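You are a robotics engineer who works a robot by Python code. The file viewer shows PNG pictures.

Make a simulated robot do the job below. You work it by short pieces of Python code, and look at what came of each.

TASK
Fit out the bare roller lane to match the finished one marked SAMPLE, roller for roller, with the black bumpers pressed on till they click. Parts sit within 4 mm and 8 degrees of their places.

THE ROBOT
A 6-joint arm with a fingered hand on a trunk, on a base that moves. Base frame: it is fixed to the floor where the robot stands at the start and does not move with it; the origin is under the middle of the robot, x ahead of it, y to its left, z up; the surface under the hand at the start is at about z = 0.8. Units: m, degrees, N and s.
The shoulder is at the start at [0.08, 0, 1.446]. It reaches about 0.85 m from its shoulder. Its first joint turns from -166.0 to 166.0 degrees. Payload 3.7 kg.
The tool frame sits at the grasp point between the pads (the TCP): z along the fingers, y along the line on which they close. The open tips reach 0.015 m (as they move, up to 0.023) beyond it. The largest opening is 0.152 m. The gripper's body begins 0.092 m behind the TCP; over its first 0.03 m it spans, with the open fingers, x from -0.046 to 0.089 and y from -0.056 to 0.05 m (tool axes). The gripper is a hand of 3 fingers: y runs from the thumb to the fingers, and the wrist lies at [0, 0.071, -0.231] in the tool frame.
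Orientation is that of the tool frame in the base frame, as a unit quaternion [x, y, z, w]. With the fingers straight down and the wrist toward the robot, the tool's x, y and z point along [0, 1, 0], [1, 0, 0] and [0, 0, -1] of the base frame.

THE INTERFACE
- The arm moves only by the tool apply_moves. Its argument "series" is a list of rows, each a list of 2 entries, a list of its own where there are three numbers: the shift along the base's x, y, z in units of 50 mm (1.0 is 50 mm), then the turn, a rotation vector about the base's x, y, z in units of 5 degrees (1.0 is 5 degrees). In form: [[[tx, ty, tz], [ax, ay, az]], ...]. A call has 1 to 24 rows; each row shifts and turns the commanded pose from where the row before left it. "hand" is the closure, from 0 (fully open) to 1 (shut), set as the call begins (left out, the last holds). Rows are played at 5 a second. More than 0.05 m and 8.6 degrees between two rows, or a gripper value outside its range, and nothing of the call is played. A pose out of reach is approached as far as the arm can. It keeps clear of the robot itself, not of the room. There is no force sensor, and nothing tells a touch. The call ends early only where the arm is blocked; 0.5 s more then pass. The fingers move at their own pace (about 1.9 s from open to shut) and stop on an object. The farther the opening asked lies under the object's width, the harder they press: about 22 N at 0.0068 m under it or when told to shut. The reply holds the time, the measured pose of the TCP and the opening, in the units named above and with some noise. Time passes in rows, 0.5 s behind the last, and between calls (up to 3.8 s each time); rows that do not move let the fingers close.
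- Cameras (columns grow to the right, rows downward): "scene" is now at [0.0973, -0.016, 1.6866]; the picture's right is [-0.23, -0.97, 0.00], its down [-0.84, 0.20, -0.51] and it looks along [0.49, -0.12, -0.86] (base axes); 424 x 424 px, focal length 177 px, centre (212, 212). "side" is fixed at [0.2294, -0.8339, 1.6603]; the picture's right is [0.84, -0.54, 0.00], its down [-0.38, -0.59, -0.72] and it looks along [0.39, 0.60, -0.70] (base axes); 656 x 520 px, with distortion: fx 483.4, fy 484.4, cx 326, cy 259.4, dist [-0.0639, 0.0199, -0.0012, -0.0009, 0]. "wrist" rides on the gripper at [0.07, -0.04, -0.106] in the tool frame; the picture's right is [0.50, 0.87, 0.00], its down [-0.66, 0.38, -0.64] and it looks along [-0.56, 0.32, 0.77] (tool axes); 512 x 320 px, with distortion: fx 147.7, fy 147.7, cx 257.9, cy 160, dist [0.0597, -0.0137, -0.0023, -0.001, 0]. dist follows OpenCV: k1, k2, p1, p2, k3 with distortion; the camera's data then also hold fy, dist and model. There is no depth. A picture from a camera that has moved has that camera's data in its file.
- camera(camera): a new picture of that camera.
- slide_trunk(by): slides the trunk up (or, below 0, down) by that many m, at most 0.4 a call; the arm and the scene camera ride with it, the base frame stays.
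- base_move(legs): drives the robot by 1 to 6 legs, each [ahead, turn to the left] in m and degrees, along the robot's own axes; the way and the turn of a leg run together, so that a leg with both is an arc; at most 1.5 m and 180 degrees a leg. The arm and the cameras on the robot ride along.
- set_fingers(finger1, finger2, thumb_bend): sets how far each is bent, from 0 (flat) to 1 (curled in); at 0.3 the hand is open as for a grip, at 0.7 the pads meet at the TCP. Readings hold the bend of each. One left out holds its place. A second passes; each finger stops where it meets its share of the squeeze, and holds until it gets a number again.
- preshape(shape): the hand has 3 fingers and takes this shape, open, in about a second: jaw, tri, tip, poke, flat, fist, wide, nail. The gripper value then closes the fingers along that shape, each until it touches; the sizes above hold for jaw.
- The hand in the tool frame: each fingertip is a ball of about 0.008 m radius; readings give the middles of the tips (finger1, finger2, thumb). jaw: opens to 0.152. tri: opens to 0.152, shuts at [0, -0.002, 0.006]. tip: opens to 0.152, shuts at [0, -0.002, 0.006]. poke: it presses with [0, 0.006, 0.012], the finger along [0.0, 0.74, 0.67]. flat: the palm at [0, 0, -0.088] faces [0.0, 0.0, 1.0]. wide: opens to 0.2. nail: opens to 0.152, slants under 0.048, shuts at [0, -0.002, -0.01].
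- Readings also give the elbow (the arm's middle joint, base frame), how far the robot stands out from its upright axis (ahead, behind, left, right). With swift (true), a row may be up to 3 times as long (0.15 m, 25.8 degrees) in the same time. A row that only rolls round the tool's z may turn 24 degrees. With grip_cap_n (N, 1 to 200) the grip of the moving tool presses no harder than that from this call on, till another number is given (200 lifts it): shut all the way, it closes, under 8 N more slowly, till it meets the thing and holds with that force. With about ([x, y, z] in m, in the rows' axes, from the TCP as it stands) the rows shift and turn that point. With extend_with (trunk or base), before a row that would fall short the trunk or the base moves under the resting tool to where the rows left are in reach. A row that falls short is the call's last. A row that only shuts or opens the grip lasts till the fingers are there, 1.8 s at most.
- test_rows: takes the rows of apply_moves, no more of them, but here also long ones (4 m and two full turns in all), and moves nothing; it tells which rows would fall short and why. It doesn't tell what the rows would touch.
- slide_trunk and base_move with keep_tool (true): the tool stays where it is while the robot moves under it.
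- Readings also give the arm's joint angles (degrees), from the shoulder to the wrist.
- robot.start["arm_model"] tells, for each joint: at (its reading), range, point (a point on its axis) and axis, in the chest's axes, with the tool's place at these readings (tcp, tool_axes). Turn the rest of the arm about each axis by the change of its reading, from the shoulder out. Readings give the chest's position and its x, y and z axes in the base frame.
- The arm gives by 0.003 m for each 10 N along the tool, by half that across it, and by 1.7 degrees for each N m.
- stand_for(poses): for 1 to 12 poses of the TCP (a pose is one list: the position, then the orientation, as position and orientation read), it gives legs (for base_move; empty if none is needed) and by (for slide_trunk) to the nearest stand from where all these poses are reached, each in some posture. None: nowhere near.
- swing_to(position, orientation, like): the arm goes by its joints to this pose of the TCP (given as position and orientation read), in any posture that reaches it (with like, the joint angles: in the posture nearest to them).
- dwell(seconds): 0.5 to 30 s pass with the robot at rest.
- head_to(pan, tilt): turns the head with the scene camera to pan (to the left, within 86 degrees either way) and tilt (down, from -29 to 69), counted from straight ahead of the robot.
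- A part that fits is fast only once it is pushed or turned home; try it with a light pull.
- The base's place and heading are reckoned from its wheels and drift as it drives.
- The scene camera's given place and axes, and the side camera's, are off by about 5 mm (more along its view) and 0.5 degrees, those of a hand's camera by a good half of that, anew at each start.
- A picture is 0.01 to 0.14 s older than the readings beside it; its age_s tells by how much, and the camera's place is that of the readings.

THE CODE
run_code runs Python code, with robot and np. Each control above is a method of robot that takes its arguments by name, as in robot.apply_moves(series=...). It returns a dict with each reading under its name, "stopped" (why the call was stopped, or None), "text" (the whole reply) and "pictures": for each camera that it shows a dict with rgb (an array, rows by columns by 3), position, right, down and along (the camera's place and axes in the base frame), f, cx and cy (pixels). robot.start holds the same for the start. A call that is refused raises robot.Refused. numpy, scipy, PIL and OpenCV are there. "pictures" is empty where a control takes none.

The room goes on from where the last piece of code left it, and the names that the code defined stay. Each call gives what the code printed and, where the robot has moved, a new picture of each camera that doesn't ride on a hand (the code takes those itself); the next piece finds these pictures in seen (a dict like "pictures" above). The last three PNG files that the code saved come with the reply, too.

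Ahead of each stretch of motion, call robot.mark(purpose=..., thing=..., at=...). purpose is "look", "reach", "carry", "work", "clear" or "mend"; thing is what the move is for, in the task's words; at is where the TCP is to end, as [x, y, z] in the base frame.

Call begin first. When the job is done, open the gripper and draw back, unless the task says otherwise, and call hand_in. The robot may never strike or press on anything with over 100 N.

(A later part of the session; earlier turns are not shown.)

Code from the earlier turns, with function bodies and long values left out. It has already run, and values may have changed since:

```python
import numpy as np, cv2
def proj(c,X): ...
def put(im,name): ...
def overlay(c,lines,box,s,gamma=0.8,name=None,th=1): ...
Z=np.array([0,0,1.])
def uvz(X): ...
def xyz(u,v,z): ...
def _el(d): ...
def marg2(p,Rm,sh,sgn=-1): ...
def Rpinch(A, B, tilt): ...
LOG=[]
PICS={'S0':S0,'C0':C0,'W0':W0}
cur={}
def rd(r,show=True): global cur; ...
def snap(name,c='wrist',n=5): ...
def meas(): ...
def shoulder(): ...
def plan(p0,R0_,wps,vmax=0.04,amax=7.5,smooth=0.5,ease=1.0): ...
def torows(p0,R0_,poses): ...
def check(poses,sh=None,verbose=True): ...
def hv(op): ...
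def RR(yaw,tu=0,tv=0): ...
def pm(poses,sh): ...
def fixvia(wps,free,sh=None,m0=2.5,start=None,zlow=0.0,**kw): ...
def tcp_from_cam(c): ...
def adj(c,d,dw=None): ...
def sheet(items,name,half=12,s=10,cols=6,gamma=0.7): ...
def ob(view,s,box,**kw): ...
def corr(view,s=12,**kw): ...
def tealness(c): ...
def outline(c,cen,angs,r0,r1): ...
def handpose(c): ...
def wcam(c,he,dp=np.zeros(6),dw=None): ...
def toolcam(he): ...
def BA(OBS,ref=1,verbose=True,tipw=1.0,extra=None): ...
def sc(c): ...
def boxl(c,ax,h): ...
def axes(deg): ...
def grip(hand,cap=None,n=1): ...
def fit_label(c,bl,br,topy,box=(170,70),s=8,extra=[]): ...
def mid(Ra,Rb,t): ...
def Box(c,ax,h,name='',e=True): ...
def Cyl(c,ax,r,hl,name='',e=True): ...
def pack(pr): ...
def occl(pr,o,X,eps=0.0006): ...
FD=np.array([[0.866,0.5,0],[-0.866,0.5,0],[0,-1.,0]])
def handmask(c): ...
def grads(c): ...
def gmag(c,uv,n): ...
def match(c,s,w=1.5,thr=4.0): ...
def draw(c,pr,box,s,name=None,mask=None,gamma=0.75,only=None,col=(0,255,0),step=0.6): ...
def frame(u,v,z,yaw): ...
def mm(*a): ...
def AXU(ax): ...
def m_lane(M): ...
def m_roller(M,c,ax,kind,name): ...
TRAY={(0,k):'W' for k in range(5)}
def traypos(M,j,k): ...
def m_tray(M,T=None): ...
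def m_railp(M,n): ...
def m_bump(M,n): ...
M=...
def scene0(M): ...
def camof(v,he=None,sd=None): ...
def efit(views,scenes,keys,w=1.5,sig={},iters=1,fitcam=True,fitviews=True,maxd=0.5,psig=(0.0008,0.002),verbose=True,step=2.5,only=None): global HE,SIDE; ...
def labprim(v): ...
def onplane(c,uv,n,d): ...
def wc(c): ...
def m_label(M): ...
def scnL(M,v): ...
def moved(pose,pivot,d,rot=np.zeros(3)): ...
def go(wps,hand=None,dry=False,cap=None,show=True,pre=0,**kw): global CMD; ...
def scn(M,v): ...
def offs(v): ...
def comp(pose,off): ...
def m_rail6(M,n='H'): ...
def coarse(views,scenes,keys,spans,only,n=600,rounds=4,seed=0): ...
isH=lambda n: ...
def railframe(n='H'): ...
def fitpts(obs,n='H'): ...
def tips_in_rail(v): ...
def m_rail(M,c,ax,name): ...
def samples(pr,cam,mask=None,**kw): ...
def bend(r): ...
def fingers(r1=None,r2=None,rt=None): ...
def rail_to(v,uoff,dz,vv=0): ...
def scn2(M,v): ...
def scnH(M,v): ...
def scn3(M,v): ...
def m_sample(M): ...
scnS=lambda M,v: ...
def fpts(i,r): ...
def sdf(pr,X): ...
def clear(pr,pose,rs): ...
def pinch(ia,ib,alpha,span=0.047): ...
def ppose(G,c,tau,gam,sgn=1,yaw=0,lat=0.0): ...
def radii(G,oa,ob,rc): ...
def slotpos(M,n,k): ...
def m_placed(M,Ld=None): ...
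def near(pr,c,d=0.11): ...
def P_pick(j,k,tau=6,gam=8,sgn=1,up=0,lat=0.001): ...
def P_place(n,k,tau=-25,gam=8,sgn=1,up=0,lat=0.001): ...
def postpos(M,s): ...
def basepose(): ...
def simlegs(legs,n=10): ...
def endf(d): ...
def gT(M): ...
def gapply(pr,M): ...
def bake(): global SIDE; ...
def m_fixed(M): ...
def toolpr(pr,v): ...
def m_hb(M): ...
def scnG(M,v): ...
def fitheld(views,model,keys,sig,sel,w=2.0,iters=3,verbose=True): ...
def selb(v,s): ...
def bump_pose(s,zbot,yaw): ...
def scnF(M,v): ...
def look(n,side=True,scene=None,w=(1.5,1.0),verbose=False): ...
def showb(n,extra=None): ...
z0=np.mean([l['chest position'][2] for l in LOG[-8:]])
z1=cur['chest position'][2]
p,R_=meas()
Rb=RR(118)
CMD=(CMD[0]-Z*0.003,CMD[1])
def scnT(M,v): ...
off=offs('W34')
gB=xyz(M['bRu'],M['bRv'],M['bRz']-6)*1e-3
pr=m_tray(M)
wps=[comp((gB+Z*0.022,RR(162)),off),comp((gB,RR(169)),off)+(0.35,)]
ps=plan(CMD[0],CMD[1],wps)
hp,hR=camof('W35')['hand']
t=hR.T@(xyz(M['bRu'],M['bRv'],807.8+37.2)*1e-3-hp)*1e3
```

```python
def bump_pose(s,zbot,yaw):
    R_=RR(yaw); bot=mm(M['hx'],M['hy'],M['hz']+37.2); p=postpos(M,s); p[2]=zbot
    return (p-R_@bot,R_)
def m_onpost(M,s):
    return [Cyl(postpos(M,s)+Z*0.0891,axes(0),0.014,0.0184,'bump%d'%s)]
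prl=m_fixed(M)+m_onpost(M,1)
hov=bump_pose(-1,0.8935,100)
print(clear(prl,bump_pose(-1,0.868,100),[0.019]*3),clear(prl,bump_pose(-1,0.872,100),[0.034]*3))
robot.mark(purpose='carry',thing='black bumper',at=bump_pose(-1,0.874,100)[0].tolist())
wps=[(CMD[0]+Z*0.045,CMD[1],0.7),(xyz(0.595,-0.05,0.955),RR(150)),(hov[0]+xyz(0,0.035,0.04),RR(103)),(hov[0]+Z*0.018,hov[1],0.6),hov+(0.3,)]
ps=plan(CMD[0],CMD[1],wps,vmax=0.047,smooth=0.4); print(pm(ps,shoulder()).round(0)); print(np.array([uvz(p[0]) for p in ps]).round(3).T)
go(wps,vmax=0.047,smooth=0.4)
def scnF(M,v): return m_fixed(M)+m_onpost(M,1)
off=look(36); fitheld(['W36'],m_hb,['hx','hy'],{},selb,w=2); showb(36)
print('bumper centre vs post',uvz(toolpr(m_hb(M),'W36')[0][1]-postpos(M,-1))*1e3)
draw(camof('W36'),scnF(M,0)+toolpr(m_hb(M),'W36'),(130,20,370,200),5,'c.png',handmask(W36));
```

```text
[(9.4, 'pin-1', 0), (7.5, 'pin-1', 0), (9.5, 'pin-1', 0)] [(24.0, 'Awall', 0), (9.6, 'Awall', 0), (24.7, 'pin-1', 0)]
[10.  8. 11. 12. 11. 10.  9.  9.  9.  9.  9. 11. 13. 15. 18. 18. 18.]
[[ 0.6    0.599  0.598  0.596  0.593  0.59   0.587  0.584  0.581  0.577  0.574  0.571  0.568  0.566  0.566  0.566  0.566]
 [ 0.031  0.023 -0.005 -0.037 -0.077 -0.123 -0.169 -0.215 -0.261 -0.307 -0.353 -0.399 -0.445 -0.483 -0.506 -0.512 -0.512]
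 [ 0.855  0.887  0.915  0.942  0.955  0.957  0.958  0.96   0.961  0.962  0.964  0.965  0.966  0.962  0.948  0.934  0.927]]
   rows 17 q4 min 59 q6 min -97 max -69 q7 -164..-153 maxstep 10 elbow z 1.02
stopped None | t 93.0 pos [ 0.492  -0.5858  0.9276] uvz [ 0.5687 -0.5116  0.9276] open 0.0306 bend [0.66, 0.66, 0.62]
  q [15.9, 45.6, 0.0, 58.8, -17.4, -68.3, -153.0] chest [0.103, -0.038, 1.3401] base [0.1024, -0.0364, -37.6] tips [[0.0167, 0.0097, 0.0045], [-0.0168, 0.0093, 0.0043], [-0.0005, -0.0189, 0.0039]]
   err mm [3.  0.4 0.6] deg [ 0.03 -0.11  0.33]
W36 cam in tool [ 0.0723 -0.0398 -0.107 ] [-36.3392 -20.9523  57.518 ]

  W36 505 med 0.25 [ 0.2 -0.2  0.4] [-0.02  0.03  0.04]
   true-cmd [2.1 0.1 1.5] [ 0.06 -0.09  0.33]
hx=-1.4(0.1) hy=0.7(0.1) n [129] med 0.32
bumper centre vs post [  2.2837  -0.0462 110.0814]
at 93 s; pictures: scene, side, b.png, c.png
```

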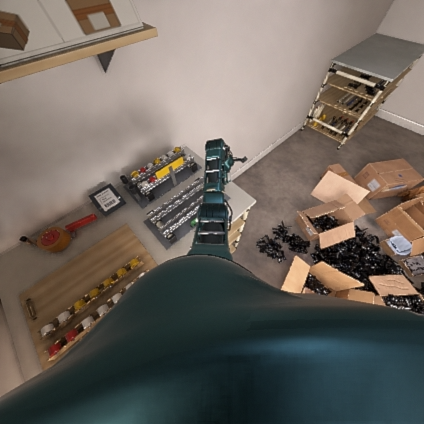

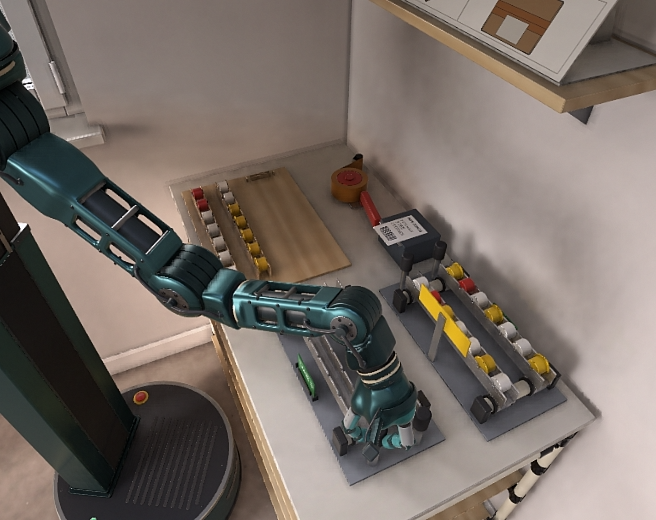

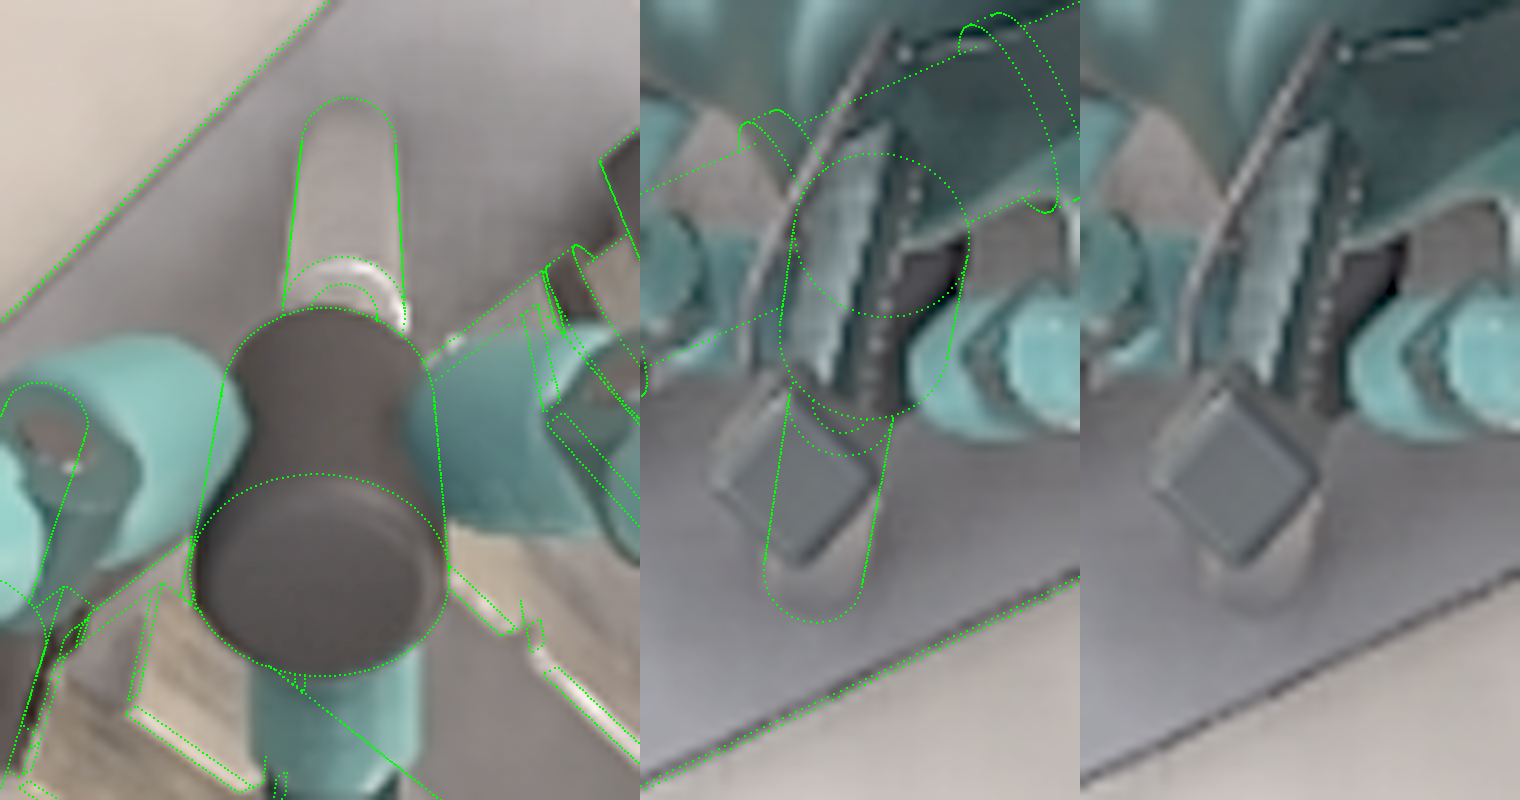

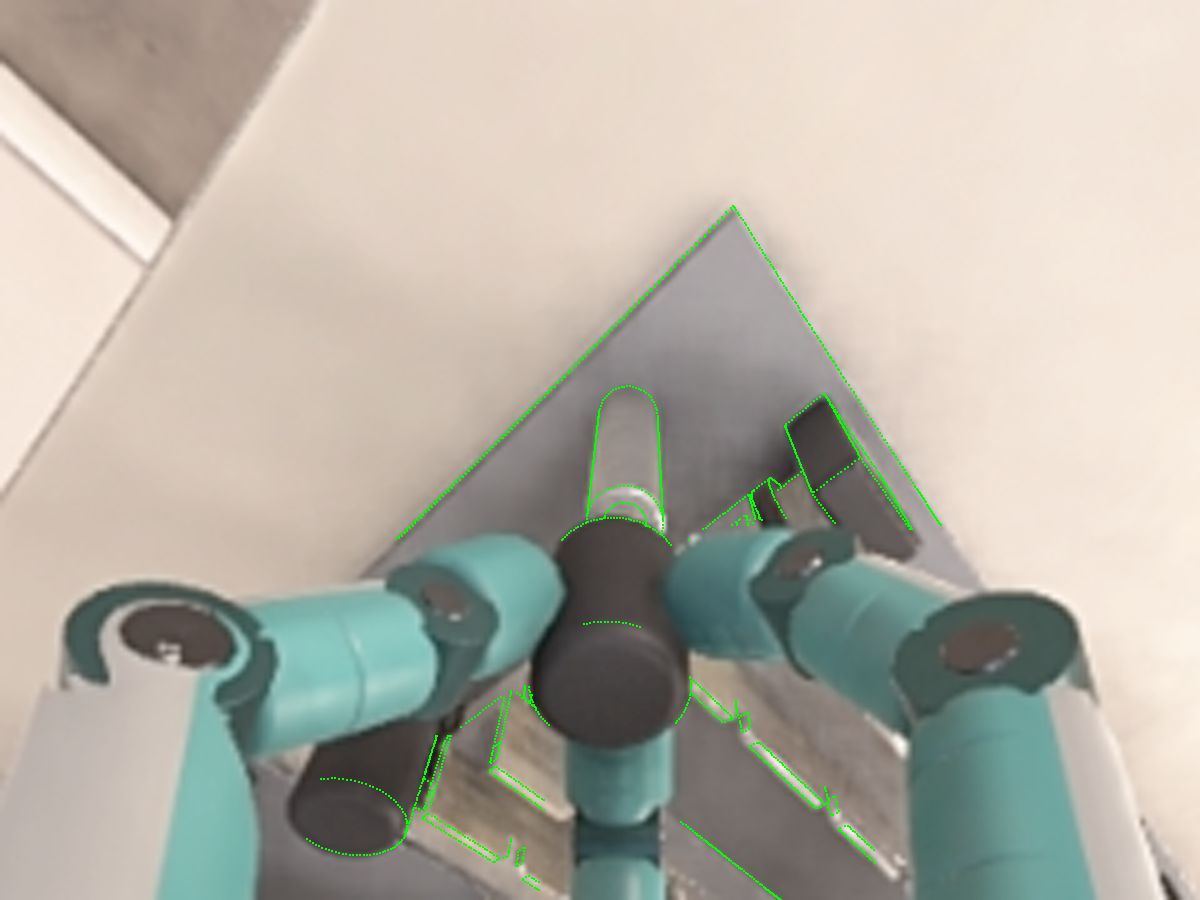

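```python
p0=CMD[0]+xyz(-0.0026,-0.0003,0); R_=off[1].T@hov[1]
go([(p0-Z*0.005,R_),(p0-Z*0.015,R_)],vmax=0.008)
o2=look(37,side=False); fitheld(['W37'],m_hb,['hx','hy','hz'],dict(hx=0.3,hy=0.3,hz=3),selb,w=2)
d=uvz(toolpr(m_hb(M),'W37')[0][1]-postpos(M,-1))*1e3; print('bumper centre vs post',d)
assert d[2]<97 and np.hypot(d[0],d[1])<1.6
robot.mark(purpose='work',thing='black bumper',at=(CMD[0]-Z*0.006).tolist())
go([(CMD[0]-xyz(d[0]*0.7,d[1]*0.7,d[2]-89.1+12)*1e-3,R_)],vmax=0.005)
o2=look(38); fitheld(['W38'],m_hb,['hx','hy','hz'],dict(hx=0.3,hy=0.3,hz=5),selb,w=3); showb(38)
print('bumper centre vs post',uvz(toolpr(m_hb(M),'W38')[0][1]-postpos(M,-1))*1e3,'hand',uvz(camof('W38')['hand'][0])*1e3)
```

```text
rows 3 q4 min 57 q6 min -68 max -66 q7 -153..-152 maxstep 1 elbow z 1.12
stopped None | t 94.1 pos [ 0.4893 -0.5841  0.9134] uvz [ 0.5658 -0.5103  0.9134] open 0.0305 bend [0.66, 0.66, 0.62]
  q [16.1, 44.9, 0.0, 57.3, -17.9, -66.2, -151.9] chest [0.1032, -0.0375, 1.3401] base [0.1024, -0.0364, -37.6] tips [[0.0167, 0.0097, 0.0045], [-0.0168, 0.0093, 0.0043], [-0.0005, -0.0189, 0.0039]]
   err mm [2.7 2.  1.4] deg [ 0.03 -0.45  0.09]
W37 cam in tool [ 0.0718 -0.0414 -0.1069] [-36.2875 -20.754   57.4114]

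  W37 500 med 0.29 [ 0.9 -0.3  1.4] [-0.03  0.06  0.06]
   true-cmd [2.8 0.9 3.2] [ 0.03 -0.31  0.21]
hx=-1.3(0.2) hy=0.6(0.1) hz=-4.1(0.3) n [119] med 0.2
bumper centre vs post [ 0.2661  0.4092 97.1809]
Traceback (most recent call last):
  File "code93", line 5, in <module>
    assert d[2]<97 and np.hypot(d[0],d[1])<1.6
           ^^^^^^^^^^^^^^^^^^^^^^^^^^^^^^^^^^^
AssertionError
at 94 s; pictures: scene, side
```

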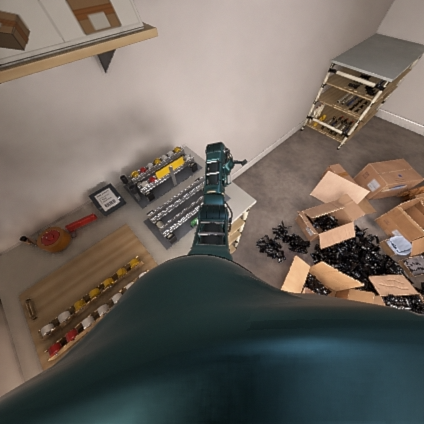

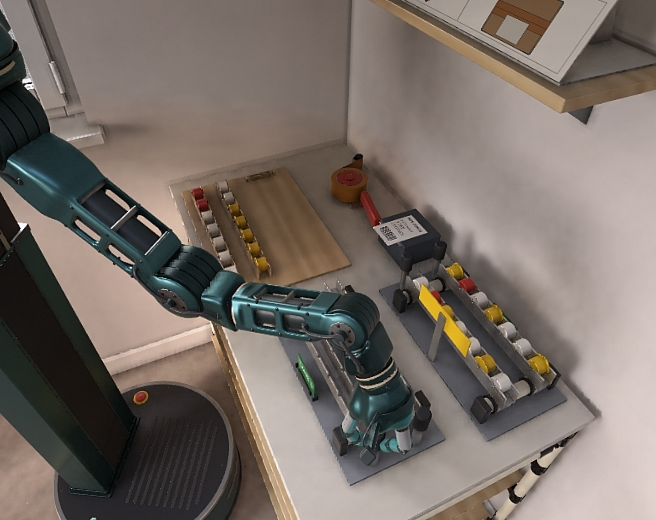

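```python
robot.mark(purpose='work',thing='black bumper',at=(CMD[0]-Z*0.008).tolist())
go([(CMD[0]-xyz(0.3,0.3,8.1+9.5)*1e-3,R_)],vmax=0.005)
o2=look(38); fitheld(['W38'],m_hb,['hx','hy','hz'],dict(hx=0.3,hy=0.3,hz=5),selb,w=3); showb(38)
print('bumper centre vs post',uvz(toolpr(m_hb(M),'W38')[0][1]-postpos(M,-1))*1e3,'hand',uvz(camof('W38')['hand'][0])*1e3)
```

```text
rows 5 q4 min 54 q6 min -66 max -63 q7 -152..-151 maxstep 1 elbow z 1.12
stopped None | t 95.6 pos [ 0.4892 -0.5842  0.9028] uvz [ 0.5657 -0.5104  0.9028] open 0.0309 bend [0.66, 0.66, 0.62]
  q [16.0, 45.1, 0.0, 54.2, -18.3, -63.3, -150.8] chest [0.1017, -0.0345, 1.3404] base [0.1024, -0.0364, -37.6] tips [[0.0167, 0.0097, 0.0045], [-0.0168, 0.0093, 0.0043], [-0.0005, -0.0189, 0.0039]]
   err mm [2.9 2.2 8.4] deg [-0.17 -0.61  0.09]
W38 cam in tool [ 0.0701 -0.041  -0.1076] [-36.2771 -20.9263  57.4008]

  W38 489 med 0.32 [ 0.6 -0.3  1.2] [-0.07  0.09  0.09]
   true-cmd [ 3.6  1.5 10.4] [-0.23 -0.53  0.21]
hx=-1.0(0.2) hy=0.6(0.1) hz=-5.5(0.3) n [135] med 0.27
bumper centre vs post [ 0.5645  0.4587 88.0754] hand [ 566.4162 -511.1913  904.7555]
at 96 s; pictures: scene, side, b.png
```

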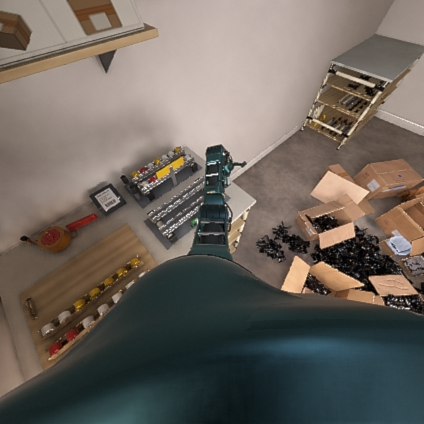

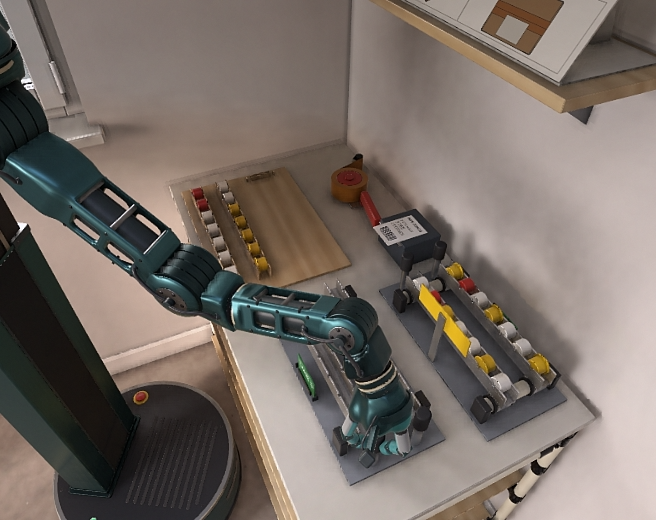

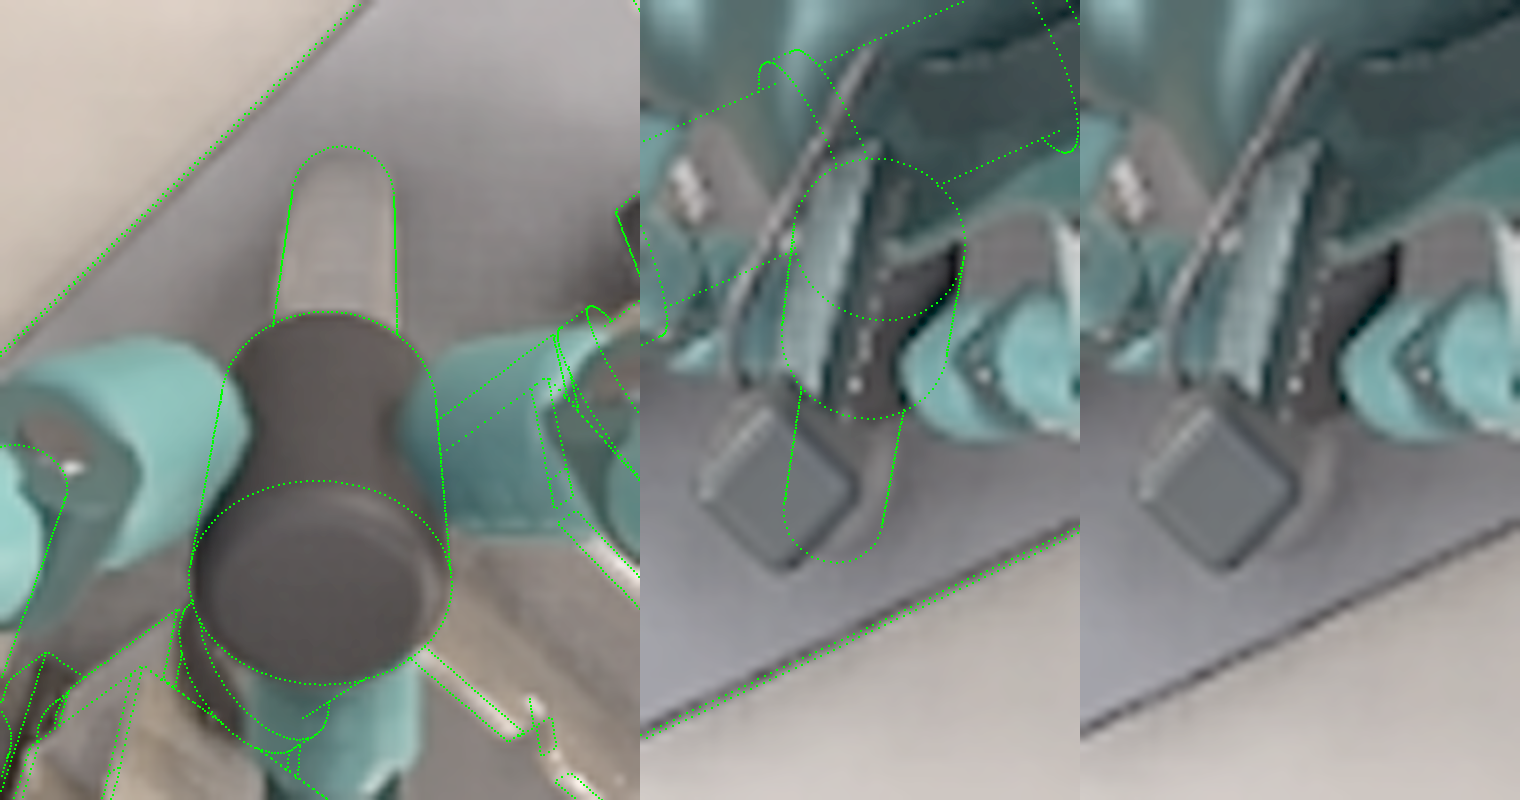

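```python
robot.mark(purpose='work',thing='black bumper',at=(CMD[0]+Z*0.0128).tolist())
go([(CMD[0]+Z*0.0128,CMD[1])],vmax=0.008)
o2=look(39); fitheld(['W39'],m_hb,['hx','hy','hz'],dict(hx=0.3,hy=0.3,hz=5),selb,w=3); showb(39)
print('bumper centre vs post',uvz(toolpr(m_hb(M),'W39')[0][1]-postpos(M,-1))*1e3, 'hand',uvz(camof('W39')['hand'][0])*1e3)
```

```text
rows 3 q4 min 53 q6 min -64 max -62 q7 -151..-151 maxstep 1 elbow z 1.13
stopped None | t 96.7 pos [ 0.4889 -0.5834  0.9036] uvz [ 0.5653 -0.5097  0.9036] open 0.031 bend [0.66, 0.66, 0.62]
  q [16.0, 44.8, 0.0, 55.8, -18.1, -64.9, -151.3] chest [0.104, -0.0385, 1.3397] base [0.1024, -0.0364, -37.6] tips [[0.0167, 0.0097, 0.0045], [-0.0168, 0.0093, 0.0043], [-0.0005, -0.0189, 0.0039]]
   err mm [ 2.5  3.  -3.6] deg [ 0.42 -0.12  0.09]
W39 cam in tool [ 0.0692 -0.0408 -0.1077] [-36.1572 -20.8895  57.4675]

  W39 494 med 0.30 [ 0.9 -0.8  1.1] [-0.09  0.04  0.12]
   true-cmd [ 3.9  1.9 -1.7] [ 0.29 -0.04  0.2 ]
hx=-0.7(0.2) hy=0.2(0.1) hz=-4.8(0.3) n [131] med 0.25
bumper centre vs post [ 0.6218  0.5761 88.0938] hand [ 566.7228 -510.7789  905.4754]
at 97 s; pictures: scene, side, b.png
```

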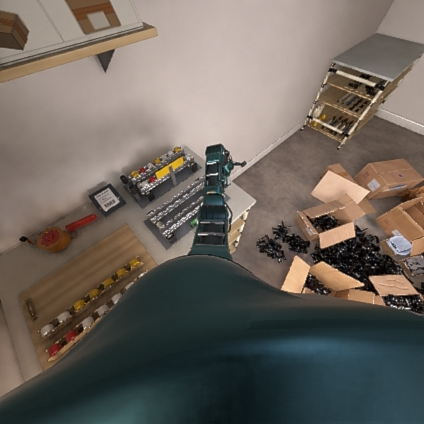

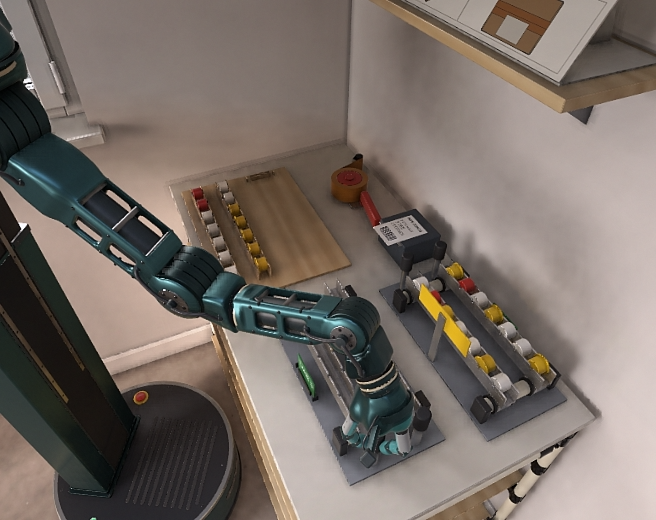

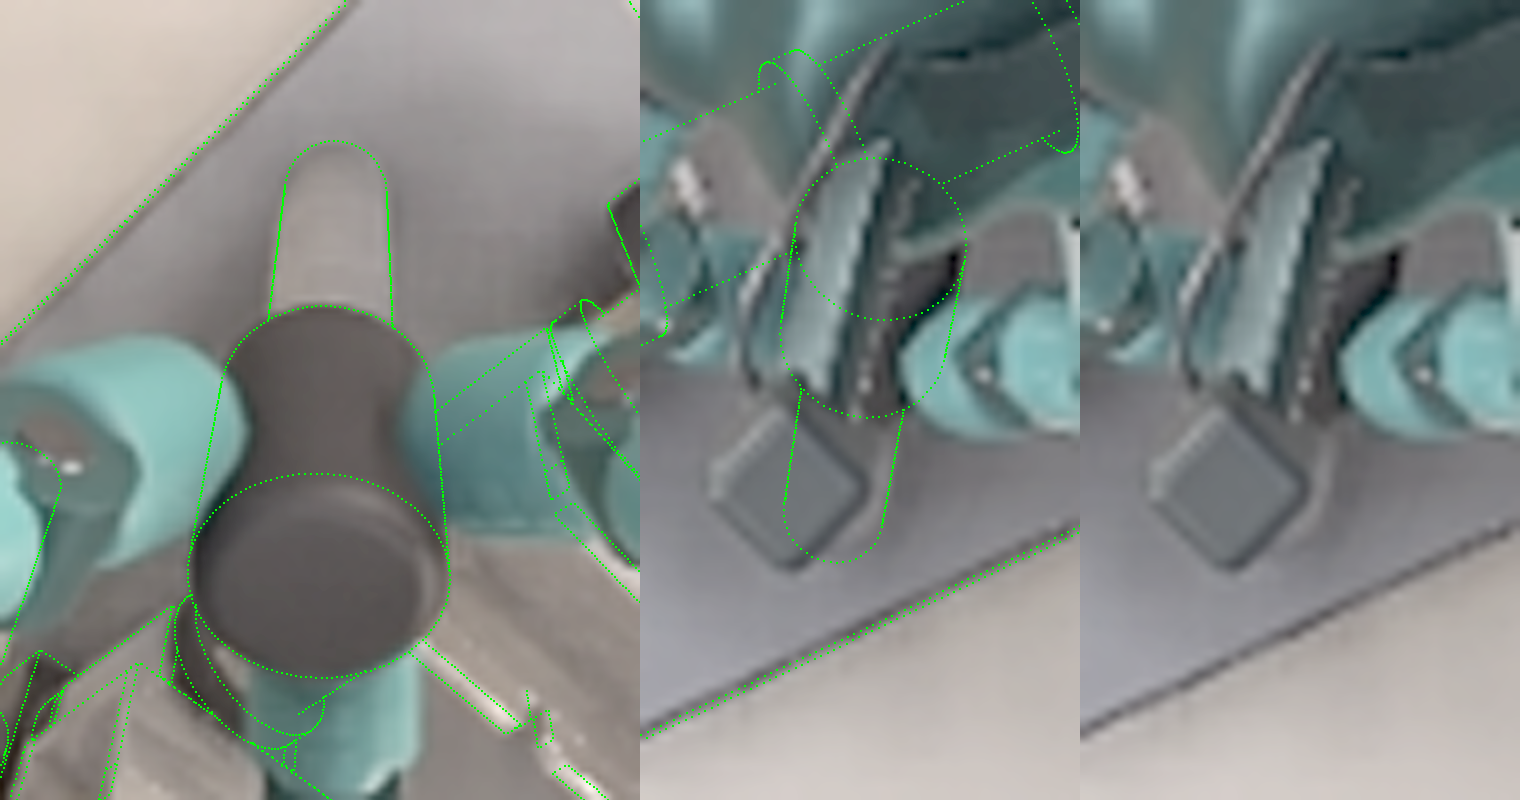

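```python
def circ(cam,C,r,n=60):
    d=C-cam['position']; D=np.linalg.norm(d); d/=D; a=np.cross(d,[0.3,0.5,0.8]); a/=np.linalg.norm(a); b=np.cross(d,a)
    an=np.linspace(0,2*np.pi,n,endpoint=False)[:,None]; k=r*np.sqrt(1-(r/D)**2)
    return proj(cam,C-d*r*r/D+k*(np.cos(an)*a+np.sin(an)*b))
def drawf(v,wv,rs,box,s,idx=(0,7,14),gamma=0.7):
    cam=camof(v); hp,hR=camof(wv)['hand']; img=overlay(cam,[],box,s,gamma)
    for i,r in enumerate(rs):
        C,Rr=fpts(i,r)
        for j in idx:
            for p in (circ(cam,hp+hR@C[j],Rr[j])-np.array(box[:2])+0.5)*s-0.5:
                if np.isfinite(p).all(): cv2.circle(img,(int(round(p[0])),int(round(p[1]))),1,(255,0,0),-1)
    return img
print(FD, W34['tips'])
put(drawf('W34','W34',[0.0361,0.0358,0.036],(150,100,360,240),7),'a.png')
x,y=proj(camof('S34'),camof('W34')['hand'][0]).astype(int)
put(drawf('S34','W34',[0.0361,0.0358,0.036],(x-40,y-40,x+40,y+25),14),'b.png')
print([ (v,np.round(np.hypot(*np.array(PICS[v]['tips'])[:,:2].T)*1e3).astype(int).tolist()) for v in PICS if v[0]=='W' and 'tips' in PICS[v]])
```

```text
[[ 0.866  0.5    0.   ]
 [-0.866  0.5    0.   ]
 [ 0.    -1.     0.   ]] [[0.0311, 0.0184, 0.0059], [-0.0306, 0.0185, 0.0056], [-0.0005, -0.036, 0.006]]
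[('W0', [84, 84, 84]), ('W1', [84, 84, 84]), ('W2', [28, 28, 29]), ('W3', [28, 28, 29]), ('W4', [28, 28, 29]), ('W5', [8, 11, 8]), ('W6', [7, 11, 7]), ('W7', [7, 10, 7]), ('W8', [7, 10, 6]), ('W9', [7, 10, 6]), ('W10', [45, 45, 45]), ('W11', [35, 20, 20]), ('W12', [34, 21, 22]), ('W13', [34, 21, 23]), ('W14', [44, 44, 45]), ('W15', [31, 28, 27]), ('W16', [32, 26, 24]), ('W17', [32, 25, 24]), ('W18', [32, 25, 24]), ('W19', [43, 42, 42]), ('W20', [32, 25, 26]), ('W21', [32, 25, 26]), ('W22', [33, 24, 25]), ('W23', [33, 24, 25]), ('W24', [33, 24, 25]), ('W25', [40, 38, 40]), ('W26', [18, 20, 19]), ('W27', [18, 19, 19]), ('W28', [18, 18, 19]), ('W29', [18, 18, 19]), ('W30', [18, 18, 19]), ('W31', [18, 20, 18]), ('W32', [18, 20, 18]), ('W33', [18, 20, 18]), ('W34', [36, 36, 36]), ('W35', [19, 19, 21]), ('W36', [19, 19, 19]), ('W37', [19, 19, 19]), ('W38', [19, 19, 19]), ('W39', [19, 19, 19])]
at 97 s; pictures: a.png, b.png
```

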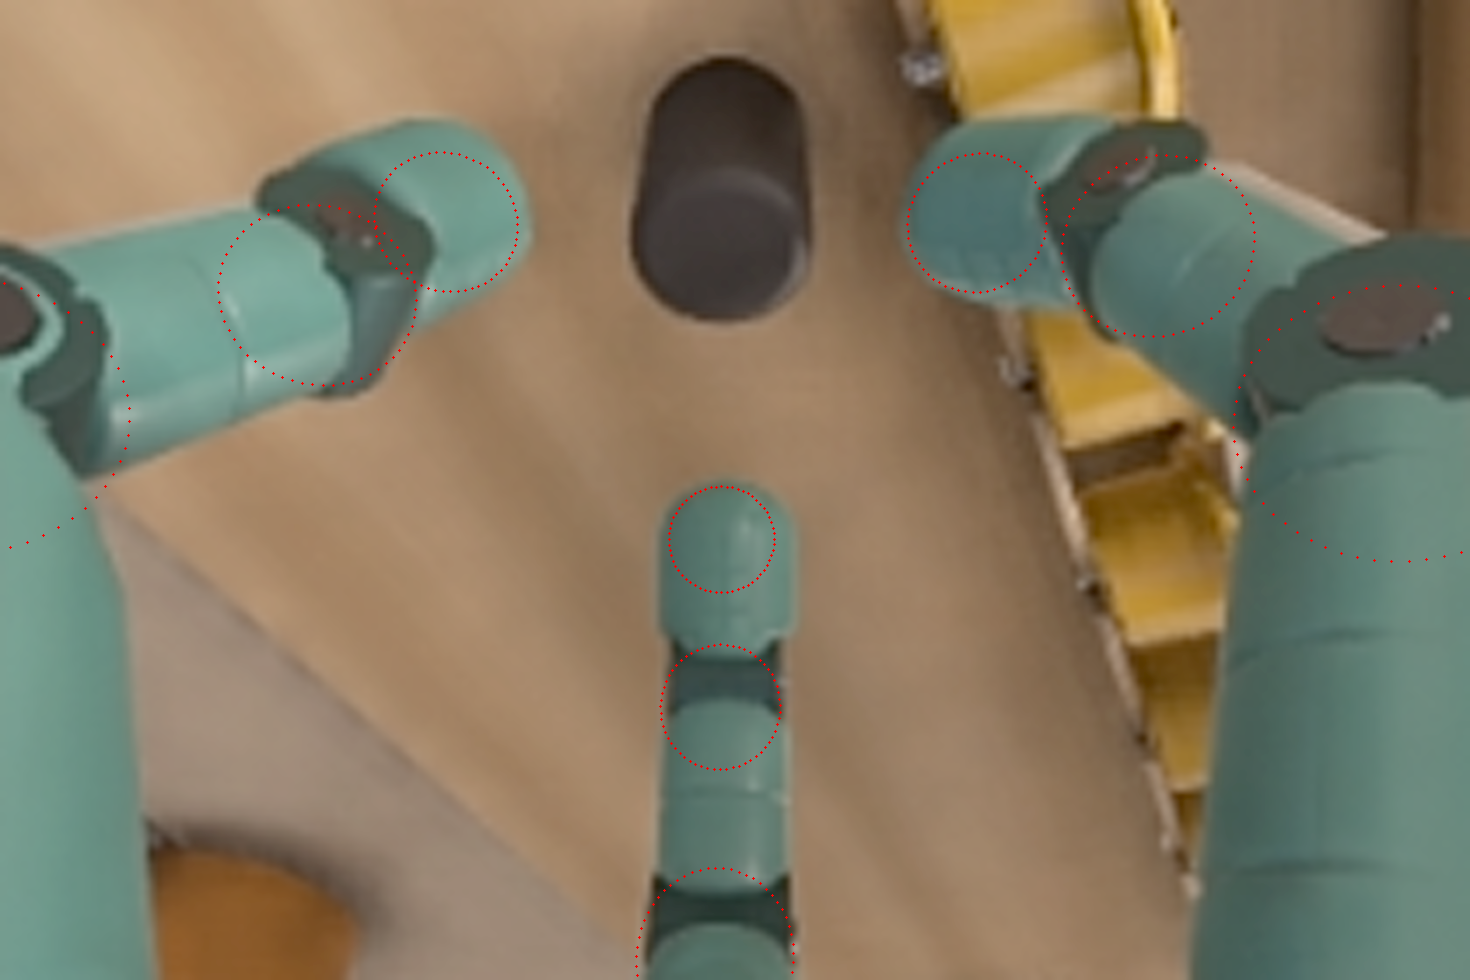

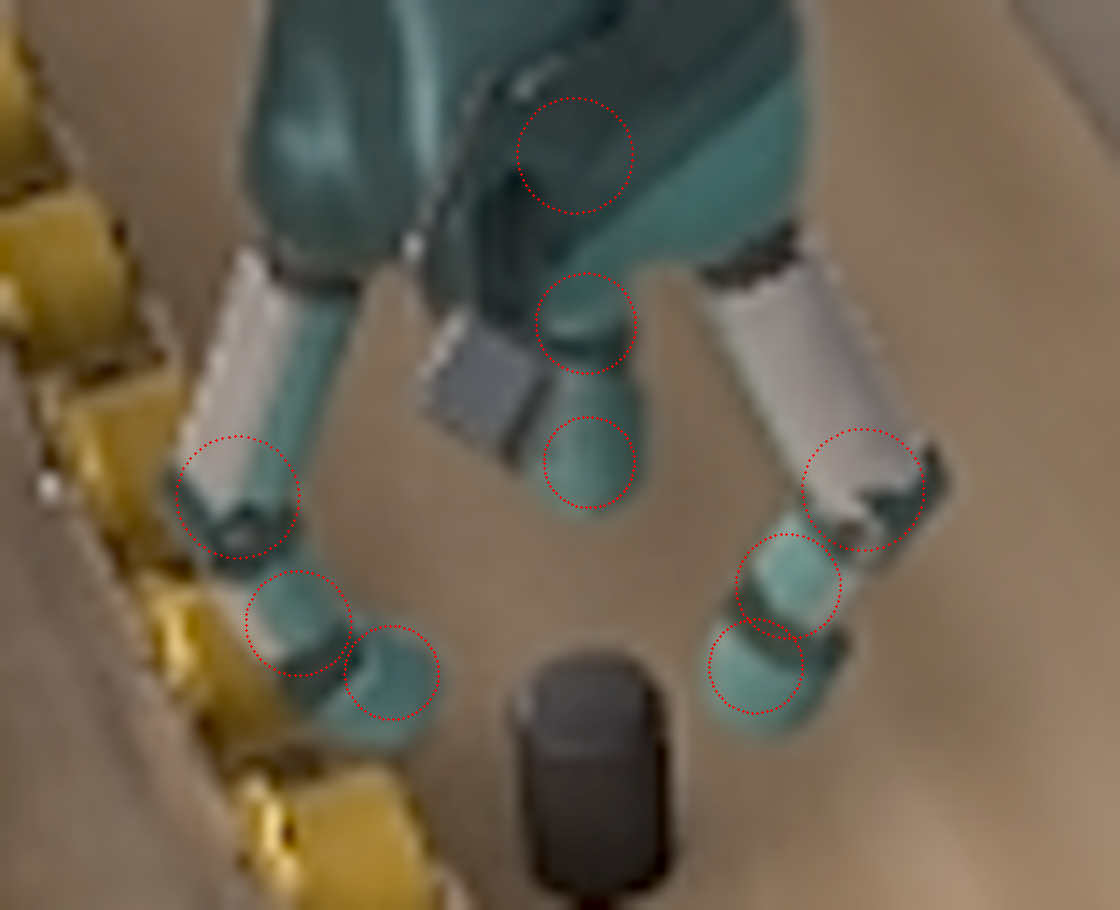

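```python
src='''
def rpose(G,c,yaw,tau,gam,sgn=1,lat=0.0,h=0.0025):
    "hand pose for a roller centred at c; the pinch line passes h above its axis (toward the hand)"
    p,R_=ppose(G,c,tau,gam,sgn,yaw,lat); ax=axes(yaw); d=-R_[:,2]; d=d-ax[0]*(d@ax[0]); d/=np.linalg.norm(d)
    return p+d*h,R_
def nearp(pr,c,d=0.085):
    X=np.array([c]); return [p for p in pr if sdf([p],X)[0][0]<d]
def cl3(pr,poses,rs):
    out=[(99,'')]*3
    for P in poses:
        for i,(d,nm,j) in enumerate(clear(pr,P,rs)):
            if d<out[i][0]: out[i]=(d,nm+':%d'%j)
    return out
def ev_pick(T,j,k,G,tau,gam,lat,h,rc,oa,ob,sgn=1):
    c=traypos(M,j,k); pr=nearp(m_tray(M,T),c); P=rpose(G,c,M['tyaw'],tau,gam,sgn,lat,h); me='t%d%d'%(j,k)
    o=cl3(pr,[(P[0]+Z*z,P[1]) for z in (0,0.003,0.006,0.012)],radii(G,oa,ob,rc))
    s=cl3([p for p in pr if p[4]!=me],[P],radii(G,0,0,rc))
    return o,s
def ev_place(Ld,n,k,kind,G,tau,gam,lat,h,rc,oa,ob,up=0.001,back=0.0):
    c,ax=slotpos(M,n,k); pr=nearp(m_fixed(M)+m_onpost(M,1)+m_onpost(M,-1)+m_placed(M,Ld),c); P=rpose(G,c+Z*up,M[n+'yaw'],tau,gam,1,lat,h)
    s=cl3(pr,[(P[0]+Z*z,P[1]) for z in (0,0.004)],radii(G,0,0,rc))
    d=Z*np.cos(np.radians(back))+ax[1]*np.sin(np.radians(back))
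    o=cl3(pr,[(P[0]+d*z,P[1]) for z in (0,0.003,0.006,0.012)],radii(G,oa,ob,rc))
    me=cl3(m_roller(M,c,ax,kind,'me'),[(P[0]+d*z,P[1]) for z in (0,0.003,0.006,0.009,0.012)],radii(G,oa,ob,rc))
    return s,o,me
'''
open('lib12.py','a').write(src); exec(src)
for al in (15,20,25):
  G=pinch(1,2,al)
  for gam in (4,8):
    for tau in (0,6):
        o,s=ev_pick(TRAY,1,2,G,tau,gam,0.0,0.003,0.019,0.004,0.004); print('pick al',al,'gam',gam,'tau',tau,o,[x[0] for x in s])
    for tau in (-15,-20,-25):
        s,o,me=ev_place({('B',2):'Y+'},'B',3,'W',G,tau,gam,0.0,0.003,0.019,0.006,0.002); s2,o2,me2=ev_place({('B',2):'W'},'B',3,'W',G,tau,gam,0.0,0.003,0.019,0.006,0.002)
        print('   place',tau,[x[0] for x in s],o,[x[0] for x in me],'| W nb',s2[2],o2[2])
```

```text
pick al 15 gam 4 tau 0 [(3.8, 'twall:0'), (1.6, 't13:5'), (-0.1, 'twall:2')] [3.8, 1.5, 1.5]
pick al 15 gam 4 tau 6 [(3.8, 'twall:0'), (3.1, 't12:0'), (-1.1, 'twall:3')] [3.8, 1.5, 1.5]
   place -15 [3.8, 3.0, 1.4] [(3.8, 'Bwall:0'), (1.9, 'Bwall:5'), (-0.1, 'rB2f:1')] [8.6, 4.7, 1.5] | W nb (1.4, 'rB2:0') (-0.1, 'rB2:0')
   place -20 [3.9, 2.5, 3.0] [(3.9, 'Bwall:0'), (1.3, 'Bwall:7'), (0.9, 'rB2f:0')] [8.6, 4.2, 1.6] | W nb (3.0, 'rB2:0') (1.7, 'rB2:0')
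   place -25 [4.1, 2.1, 4.4] [(4.1, 'Bwall:0'), (0.7, 'Bslot:7'), (2.2, 'rB2f:0')] [8.6, 3.5, 1.7] | W nb (4.7, 'rB2:0') (3.6, 'rB2:0')
pick al 15 gam 8 tau 0 [(3.6, 'twall:0'), (1.7, 't13:4'), (0.4, 'twall:2')] [3.6, 1.5, 1.5]
pick al 15 gam 8 tau 6 [(3.6, 'twall:0'), (3.1, 't12:0'), (-0.3, 'twall:3')] [3.6, 1.5, 1.5]
   place -15 [3.6, 4.0, 1.4] [(3.6, 'Bwall:0'), (2.9, 'Bwall:4'), (0.0, 'rB2:0')] [8.4, 4.8, 1.5] | W nb (1.4, 'rB2:0') (0.0, 'rB2:0')
   place -20 [3.6, 3.7, 3.0] [(3.6, 'Bwall:0'), (2.6, 'Bslot:5'), (1.0, 'rB2f:0')] [8.4, 4.3, 1.6] | W nb (3.0, 'rB2:0') (1.8, 'rB2:0')
   place -25 [3.6, 3.5, 4.4] [(3.6, 'Bwall:0'), (2.2, 'Bslot:7'), (2.3, 'rB2f:0')] [8.4, 3.5, 1.7] | W nb (4.7, 'rB2:0') (3.7, 'rB2:0')
pick al 20 gam 4 tau 0 [(5.5, 'twall:7'), (1.4, 't13:5'), (0.8, 'twall:2')] [5.5, 1.5, 1.5]
pick al 20 gam 4 tau 6 [(4.3, 'twall:7'), (3.1, 't12:0'), (-0.1, 'twall:3')] [4.3, 1.5, 1.5]
   place -15 [6.2, 1.6, 1.4] [(6.2, 'Bwall:0'), (0.4, 'Bwall:5'), (-0.1, 'rB2:0')] [8.7, 4.8, 1.5] | W nb (1.4, 'rB2:0') (-0.1, 'rB2:0')
   place -20 [6.2, 1.2, 3.0] [(6.2, 'Bwall:0'), (-0.5, 'Bwall:7'), (1.2, 'rB2f:0')] [8.8, 4.2, 1.6] | W nb (3.0, 'rB2:0') (1.7, 'rB2:0')
   place -25 [6.2, 0.6, 4.4] [(6.2, 'Bwall:0'), (-1.3, 'Bwall:8'), (2.4, 'rB2f:0')] [8.8, 3.5, 1.7] | W nb (4.7, 'rB2:0') (3.6, 'rB2:0')
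pick al 20 gam 8 tau 0 [(2.5, 'twall:7'), (1.6, 't13:5'), (1.3, 'twall:2')] [2.5, 1.5, 1.5]
pick al 20 gam 8 tau 6 [(1.5, 'twall:7'), (3.1, 't12:0'), (0.7, 'twall:3')] [1.5, 1.5, 1.5]
   place -15 [6.0, 2.8, 1.4] [(6.0, 'Bslot:0'), (1.4, 'Bwall:5'), (-0.0, 'rB2:0')] [8.5, 4.8, 1.5] | W nb (1.4, 'rB2:0') (-0.0, 'rB2:0')
   place -20 [6.0, 2.4, 3.0] [(6.0, 'Bslot:0'), (0.8, 'Bwall:7'), (1.2, 'rB2f:0')] [8.5, 4.3, 1.6] | W nb (3.0, 'rB2:0') (1.8, 'rB2:0')
   place -25 [6.0, 2.0, 4.4] [(6.0, 'Bwall:0'), (0.2, 'Bslot:7'), (2.5, 'rB2f:0')] [8.6, 3.6, 1.7] | W nb (4.7, 'rB2:0') (3.7, 'rB2:0')
pick al 25 gam 4 tau 0 [(3.5, 't02:8'), (1.2, 't13:5'), (1.6, 'twall:2')] [3.5, 1.5, 1.5]
pick al 25 gam 4 tau 6 [(3.5, 't02:8'), (2.8, 'twall:2'), (0.9, 'twall:3')] [3.5, 1.5, 1.5]
   place -15 [7.6, 0.3, 1.4] [(7.6, 'Bslot:0'), (-1.2, 'Bwall:5'), (-0.1, 'rB2:0')] [6.9, 4.8, 1.5] | W nb (1.4, 'rB2:0') (-0.1, 'rB2:0')
   place -20 [7.6, -0.2, 3.0] [(7.6, 'Bslot:0'), (-2.4, 'Bslot:7'), (1.4, 'rB2f:0')] [6.9, 4.3, 1.6] | W nb (3.0, 'rB2:0') (1.7, 'rB2:0')
   place -25 [7.6, -1.0, 4.4] [(7.6, 'Bslot:0'), (-3.6, 'Bwall:8'), (2.6, 'rB2f:0')] [6.9, 3.5, 1.7] | W nb (4.7, 'rB2:0') (3.6, 'rB2:0')
pick al 25 gam 8 tau 0 [(0.7, 't02:9'), (1.5, 't13:5'), (2.1, 'twall:2')] [0.7, 1.5, 1.5]
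pick al 25 gam 8 tau 6 [(0.5, 'twall:7'), (3.1, 'twall:1'), (1.6, 'twall:3')] [0.5, 1.5, 1.5]
   place -15 [7.4, 1.4, 1.4] [(7.4, 'Bslot:0'), (-0.2, 'Bwall:5'), (-0.0, 'rB2:0')] [6.6, 4.8, 1.5] | W nb (1.4, 'rB2:0') (-0.0, 'rB2:0')
   place -20 [7.4, 1.0, 3.0] [(7.4, 'Bslot:0'), (-1.2, 'Bwall:7'), (1.4, 'rB2f:0')] [6.6, 4.3, 1.6] | W nb (3.0, 'rB2:0') (1.7, 'rB2:0')
   place -25 [7.4, 0.4, 4.4] [(7.4, 'Bslot:0'), (-1.9, 'Bslot:7'), (2.7, 'rB2f:0')] [6.6, 3.6, 1.7] | W nb (4.7, 'rB2:0') (3.7, 'rB2:0')
at 97 s; pictures: none, as the robot has not moved
```

```python
SEQ=[((0,0),('B',0),'W',1),((0,6),('B',1),'R',1),((1,4),('B',2),'Y+',-1),((0,1),('B',3),'W',1),((0,2),('B',4),'W',1),((1,3),('B',5),'Y+',-1),((1,5),('B',6),'W',1),
     ((1,0),('A',0),'Y-',1),((0,5),('A',1),'R',1),((0,3),('A',2),'W',1),((1,1),('A',3),'Y-',1),((0,4),('A',4),'W',1),((1,6),('A',5),'W',1),((1,2),('A',6),'Y-',1)]
SH=shoulder(); SH[2]=1.3401
def state(i):
    T=dict(TRAY); Ld={}
    for a,b,kind,s in SEQ[:i]: T.pop(a); Ld[b]=kind
    return T,Ld
def evall(i,x,h=0.004,oa=0.0045,ob=0.003,sh=None):
    sh=SH if sh is None else sh
    (j,k),(n,m),kind,sgn=SEQ[i]; T,Ld=state(i); al,gam,tp,tq,lat,rc=x; G=pinch(1,2,al)
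    o,s=ev_pick(T,j,k,G,tp*sgn,gam,lat*1e-3,h,rc*1e-3,oa,ob,sgn); s2,o2,me=ev_place(Ld,n,m,kind,G,tq,gam,lat*1e-3,h,rc*1e-3,oa,ob)
    P=rpose(G,traypos(M,j,k),M['tyaw'],tp*sgn,gam,sgn,lat*1e-3,h); Q=rpose(G,slotpos(M,n,m)[0],M[n+'yaw'],tq,gam,1,lat*1e-3,h)
    mp=min(marg2(P[0]+Z*z,P[1],sh) for z in (0,0.04)); mq=min(marg2(Q[0]+Z*z,Q[1],sh) for z in (0,0.04))
    return o,s,s2,o2,me,mp,mq
x0=[18,8,2,-21,0,19]
for i in range(14):
    x=list(x0)
    if SEQ[i][3]<0: x[1]=3
    o,s,s2,o2,me,mp,mq=evall(i,x)
    print(i,SEQ[i][:3],'pick',o,[a[0] for a in s],'place',[a[0] for a in s2],o2,[a[0] for a in me],'arm %.0f %.0f'%(mp,mq))
```

```text
0 ((0, 0), ('B', 0), 'W') pick [(5.1, 'twall:0'), (3.1, 't01:4'), (2.3, 't00:0')] [5.1, 5.0, 4.3] place [5.1, 3.0, 6.6] [(5.1, 'Bwall:0'), (2.1, 'Bslot:5'), (4.9, 'Bwall:0')] [9.7, 3.1, 2.8] arm 11 6
1 ((0, 6), ('B', 1), 'R') pick [(5.1, 'twall:0'), (3.8, 't06:0'), (1.8, 'twall:2')] [5.1, 5.1, 4.2] place [5.1, 3.0, 4.0] [(5.1, 'Bwall:0'), (2.1, 'Bslot:5'), (2.4, 'rB0:0')] [9.7, 3.1, 2.8] arm 8 10
2 ((1, 4), ('B', 2), 'Y+') pick [(5.4, 'twall:0'), (0.5, 't13f:5'), (0.8, 't14f:0')] [5.4, 1.6, 1.4] place [5.4, 1.5, 4.0] [(5.4, 'Bwall:0'), (0.5, 'Bslot:7'), (2.2, 'rB1:0')] [10.0, 2.2, 1.1] arm 8 14
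3 ((0, 1), ('B', 3), 'W') pick [(5.1, 'twall:0'), (3.1, 't02:4'), (1.8, 'twall:2')] [5.1, 5.0, 4.2] place [5.1, 3.0, 3.9] [(5.1, 'Bwall:0'), (2.1, 'Bslot:5'), (0.9, 'rB2f:0')] [9.7, 3.1, 2.8] arm 8 18
4 ((0, 2), ('B', 4), 'W') pick [(5.1, 'twall:0'), (3.1, 't03:4'), (1.8, 'twall:2')] [5.1, 5.0, 4.2] place [5.1, 3.0, 4.0] [(5.1, 'Bwall:0'), (2.1, 'Bslot:5'), (2.4, 'rB3:0')] [9.7, 3.1, 2.8] arm 4 20
5 ((1, 3), ('B', 5), 'Y+') pick [(5.4, 'twall:0'), (0.5, 't12f:5'), (0.8, 't13f:0')] [5.4, 1.6, 1.4] place [5.4, 1.5, 4.0] [(5.4, 'Bwall:0'), (0.5, 'Bslot:7'), (2.2, 'rB4:0')] [10.0, 2.2, 1.1] arm 4 22
6 ((1, 5), ('B', 6), 'W') pick [(3.5, 'twall:7'), (3.1, 't16:4'), (1.8, 'twall:2')] [3.5, 5.0, 4.2] place [5.1, 3.7, 3.9] [(5.1, 'Bwall:0'), (3.0, 'Bslot:3'), (0.9, 'rB5f:0')] [9.7, 3.1, 2.8] arm 13 19
7 ((1, 0), ('A', 0), 'Y-') pick [(3.5, 'twall:7'), (3.1, 't11:4'), (2.3, 't10:0')] [3.5, 1.6, 1.6] place [5.1, 3.0, 6.6] [(5.1, 'Awall:0'), (2.1, 'Aslot:5'), (4.9, 'Awall:0')] [9.7, 3.1, 2.8] arm 12 -5
8 ((0, 5), ('A', 1), 'R') pick [(5.1, 'twall:0'), (3.7, 'twall:1'), (1.8, 'twall:2')] [5.1, 5.0, 4.2] place [5.1, 3.0, 3.9] [(5.1, 'Awall:0'), (2.1, 'Aslot:5'), (2.4, 'rA0:0')] [9.7, 3.1, 2.8] arm 3 -0
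9 ((0, 3), ('A', 2), 'W') pick [(5.1, 'twall:0'), (3.1, 't04:4'), (1.8, 'twall:2')] [5.1, 5.0, 4.2] place [5.1, 3.0, 4.0] [(5.1, 'Awall:0'), (2.1, 'Aslot:5'), (2.4, 'rA1:0')] [9.7, 3.1, 2.8] arm 2 5
10 ((1, 1), ('A', 3), 'Y-') pick [(3.5, 'twall:7'), (3.1, 't12:4'), (1.8, 'twall:2')] [3.5, 1.6, 1.6] place [5.1, 3.0, 4.0] [(5.1, 'Awall:0'), (2.1, 'Aslot:5'), (2.4, 'rA2:0')] [9.7, 3.1, 2.8] arm 14 10
11 ((0, 4), ('A', 4), 'W') pick [(5.1, 'twall:0'), (3.7, 'twall:1'), (1.8, 'twall:2')] [5.1, 5.0, 4.2] place [5.1, 3.0, 3.9] [(5.1, 'Awall:0'), (2.1, 'Aslot:5'), (2.4, 'rA3:0')] [9.7, 3.1, 2.8] arm 2 12
12 ((1, 6), ('A', 5), 'W') pick [(3.5, 'twall:7'), (3.8, 't16:0'), (1.8, 'twall:2')] [3.5, 5.1, 4.2] place [5.1, 3.0, 4.0] [(5.1, 'Awall:0'), (2.1, 'Aslot:5'), (2.4, 'rA4:0')] [9.7, 3.1, 2.8] arm -17 12
13 ((1, 2), ('A', 6), 'Y-') pick [(3.5, 'twall:7'), (3.7, 'twall:1'), (1.8, 'twall:2')] [3.5, 1.6, 1.6] place [5.1, 3.7, 4.0] [(5.1, 'Awall:0'), (3.0, 'Aslot:3'), (2.4, 'rA5:0')] [9.7, 3.1, 2.8] arm 12 12
at 97 s; pictures: none, as the robot has not moved
```

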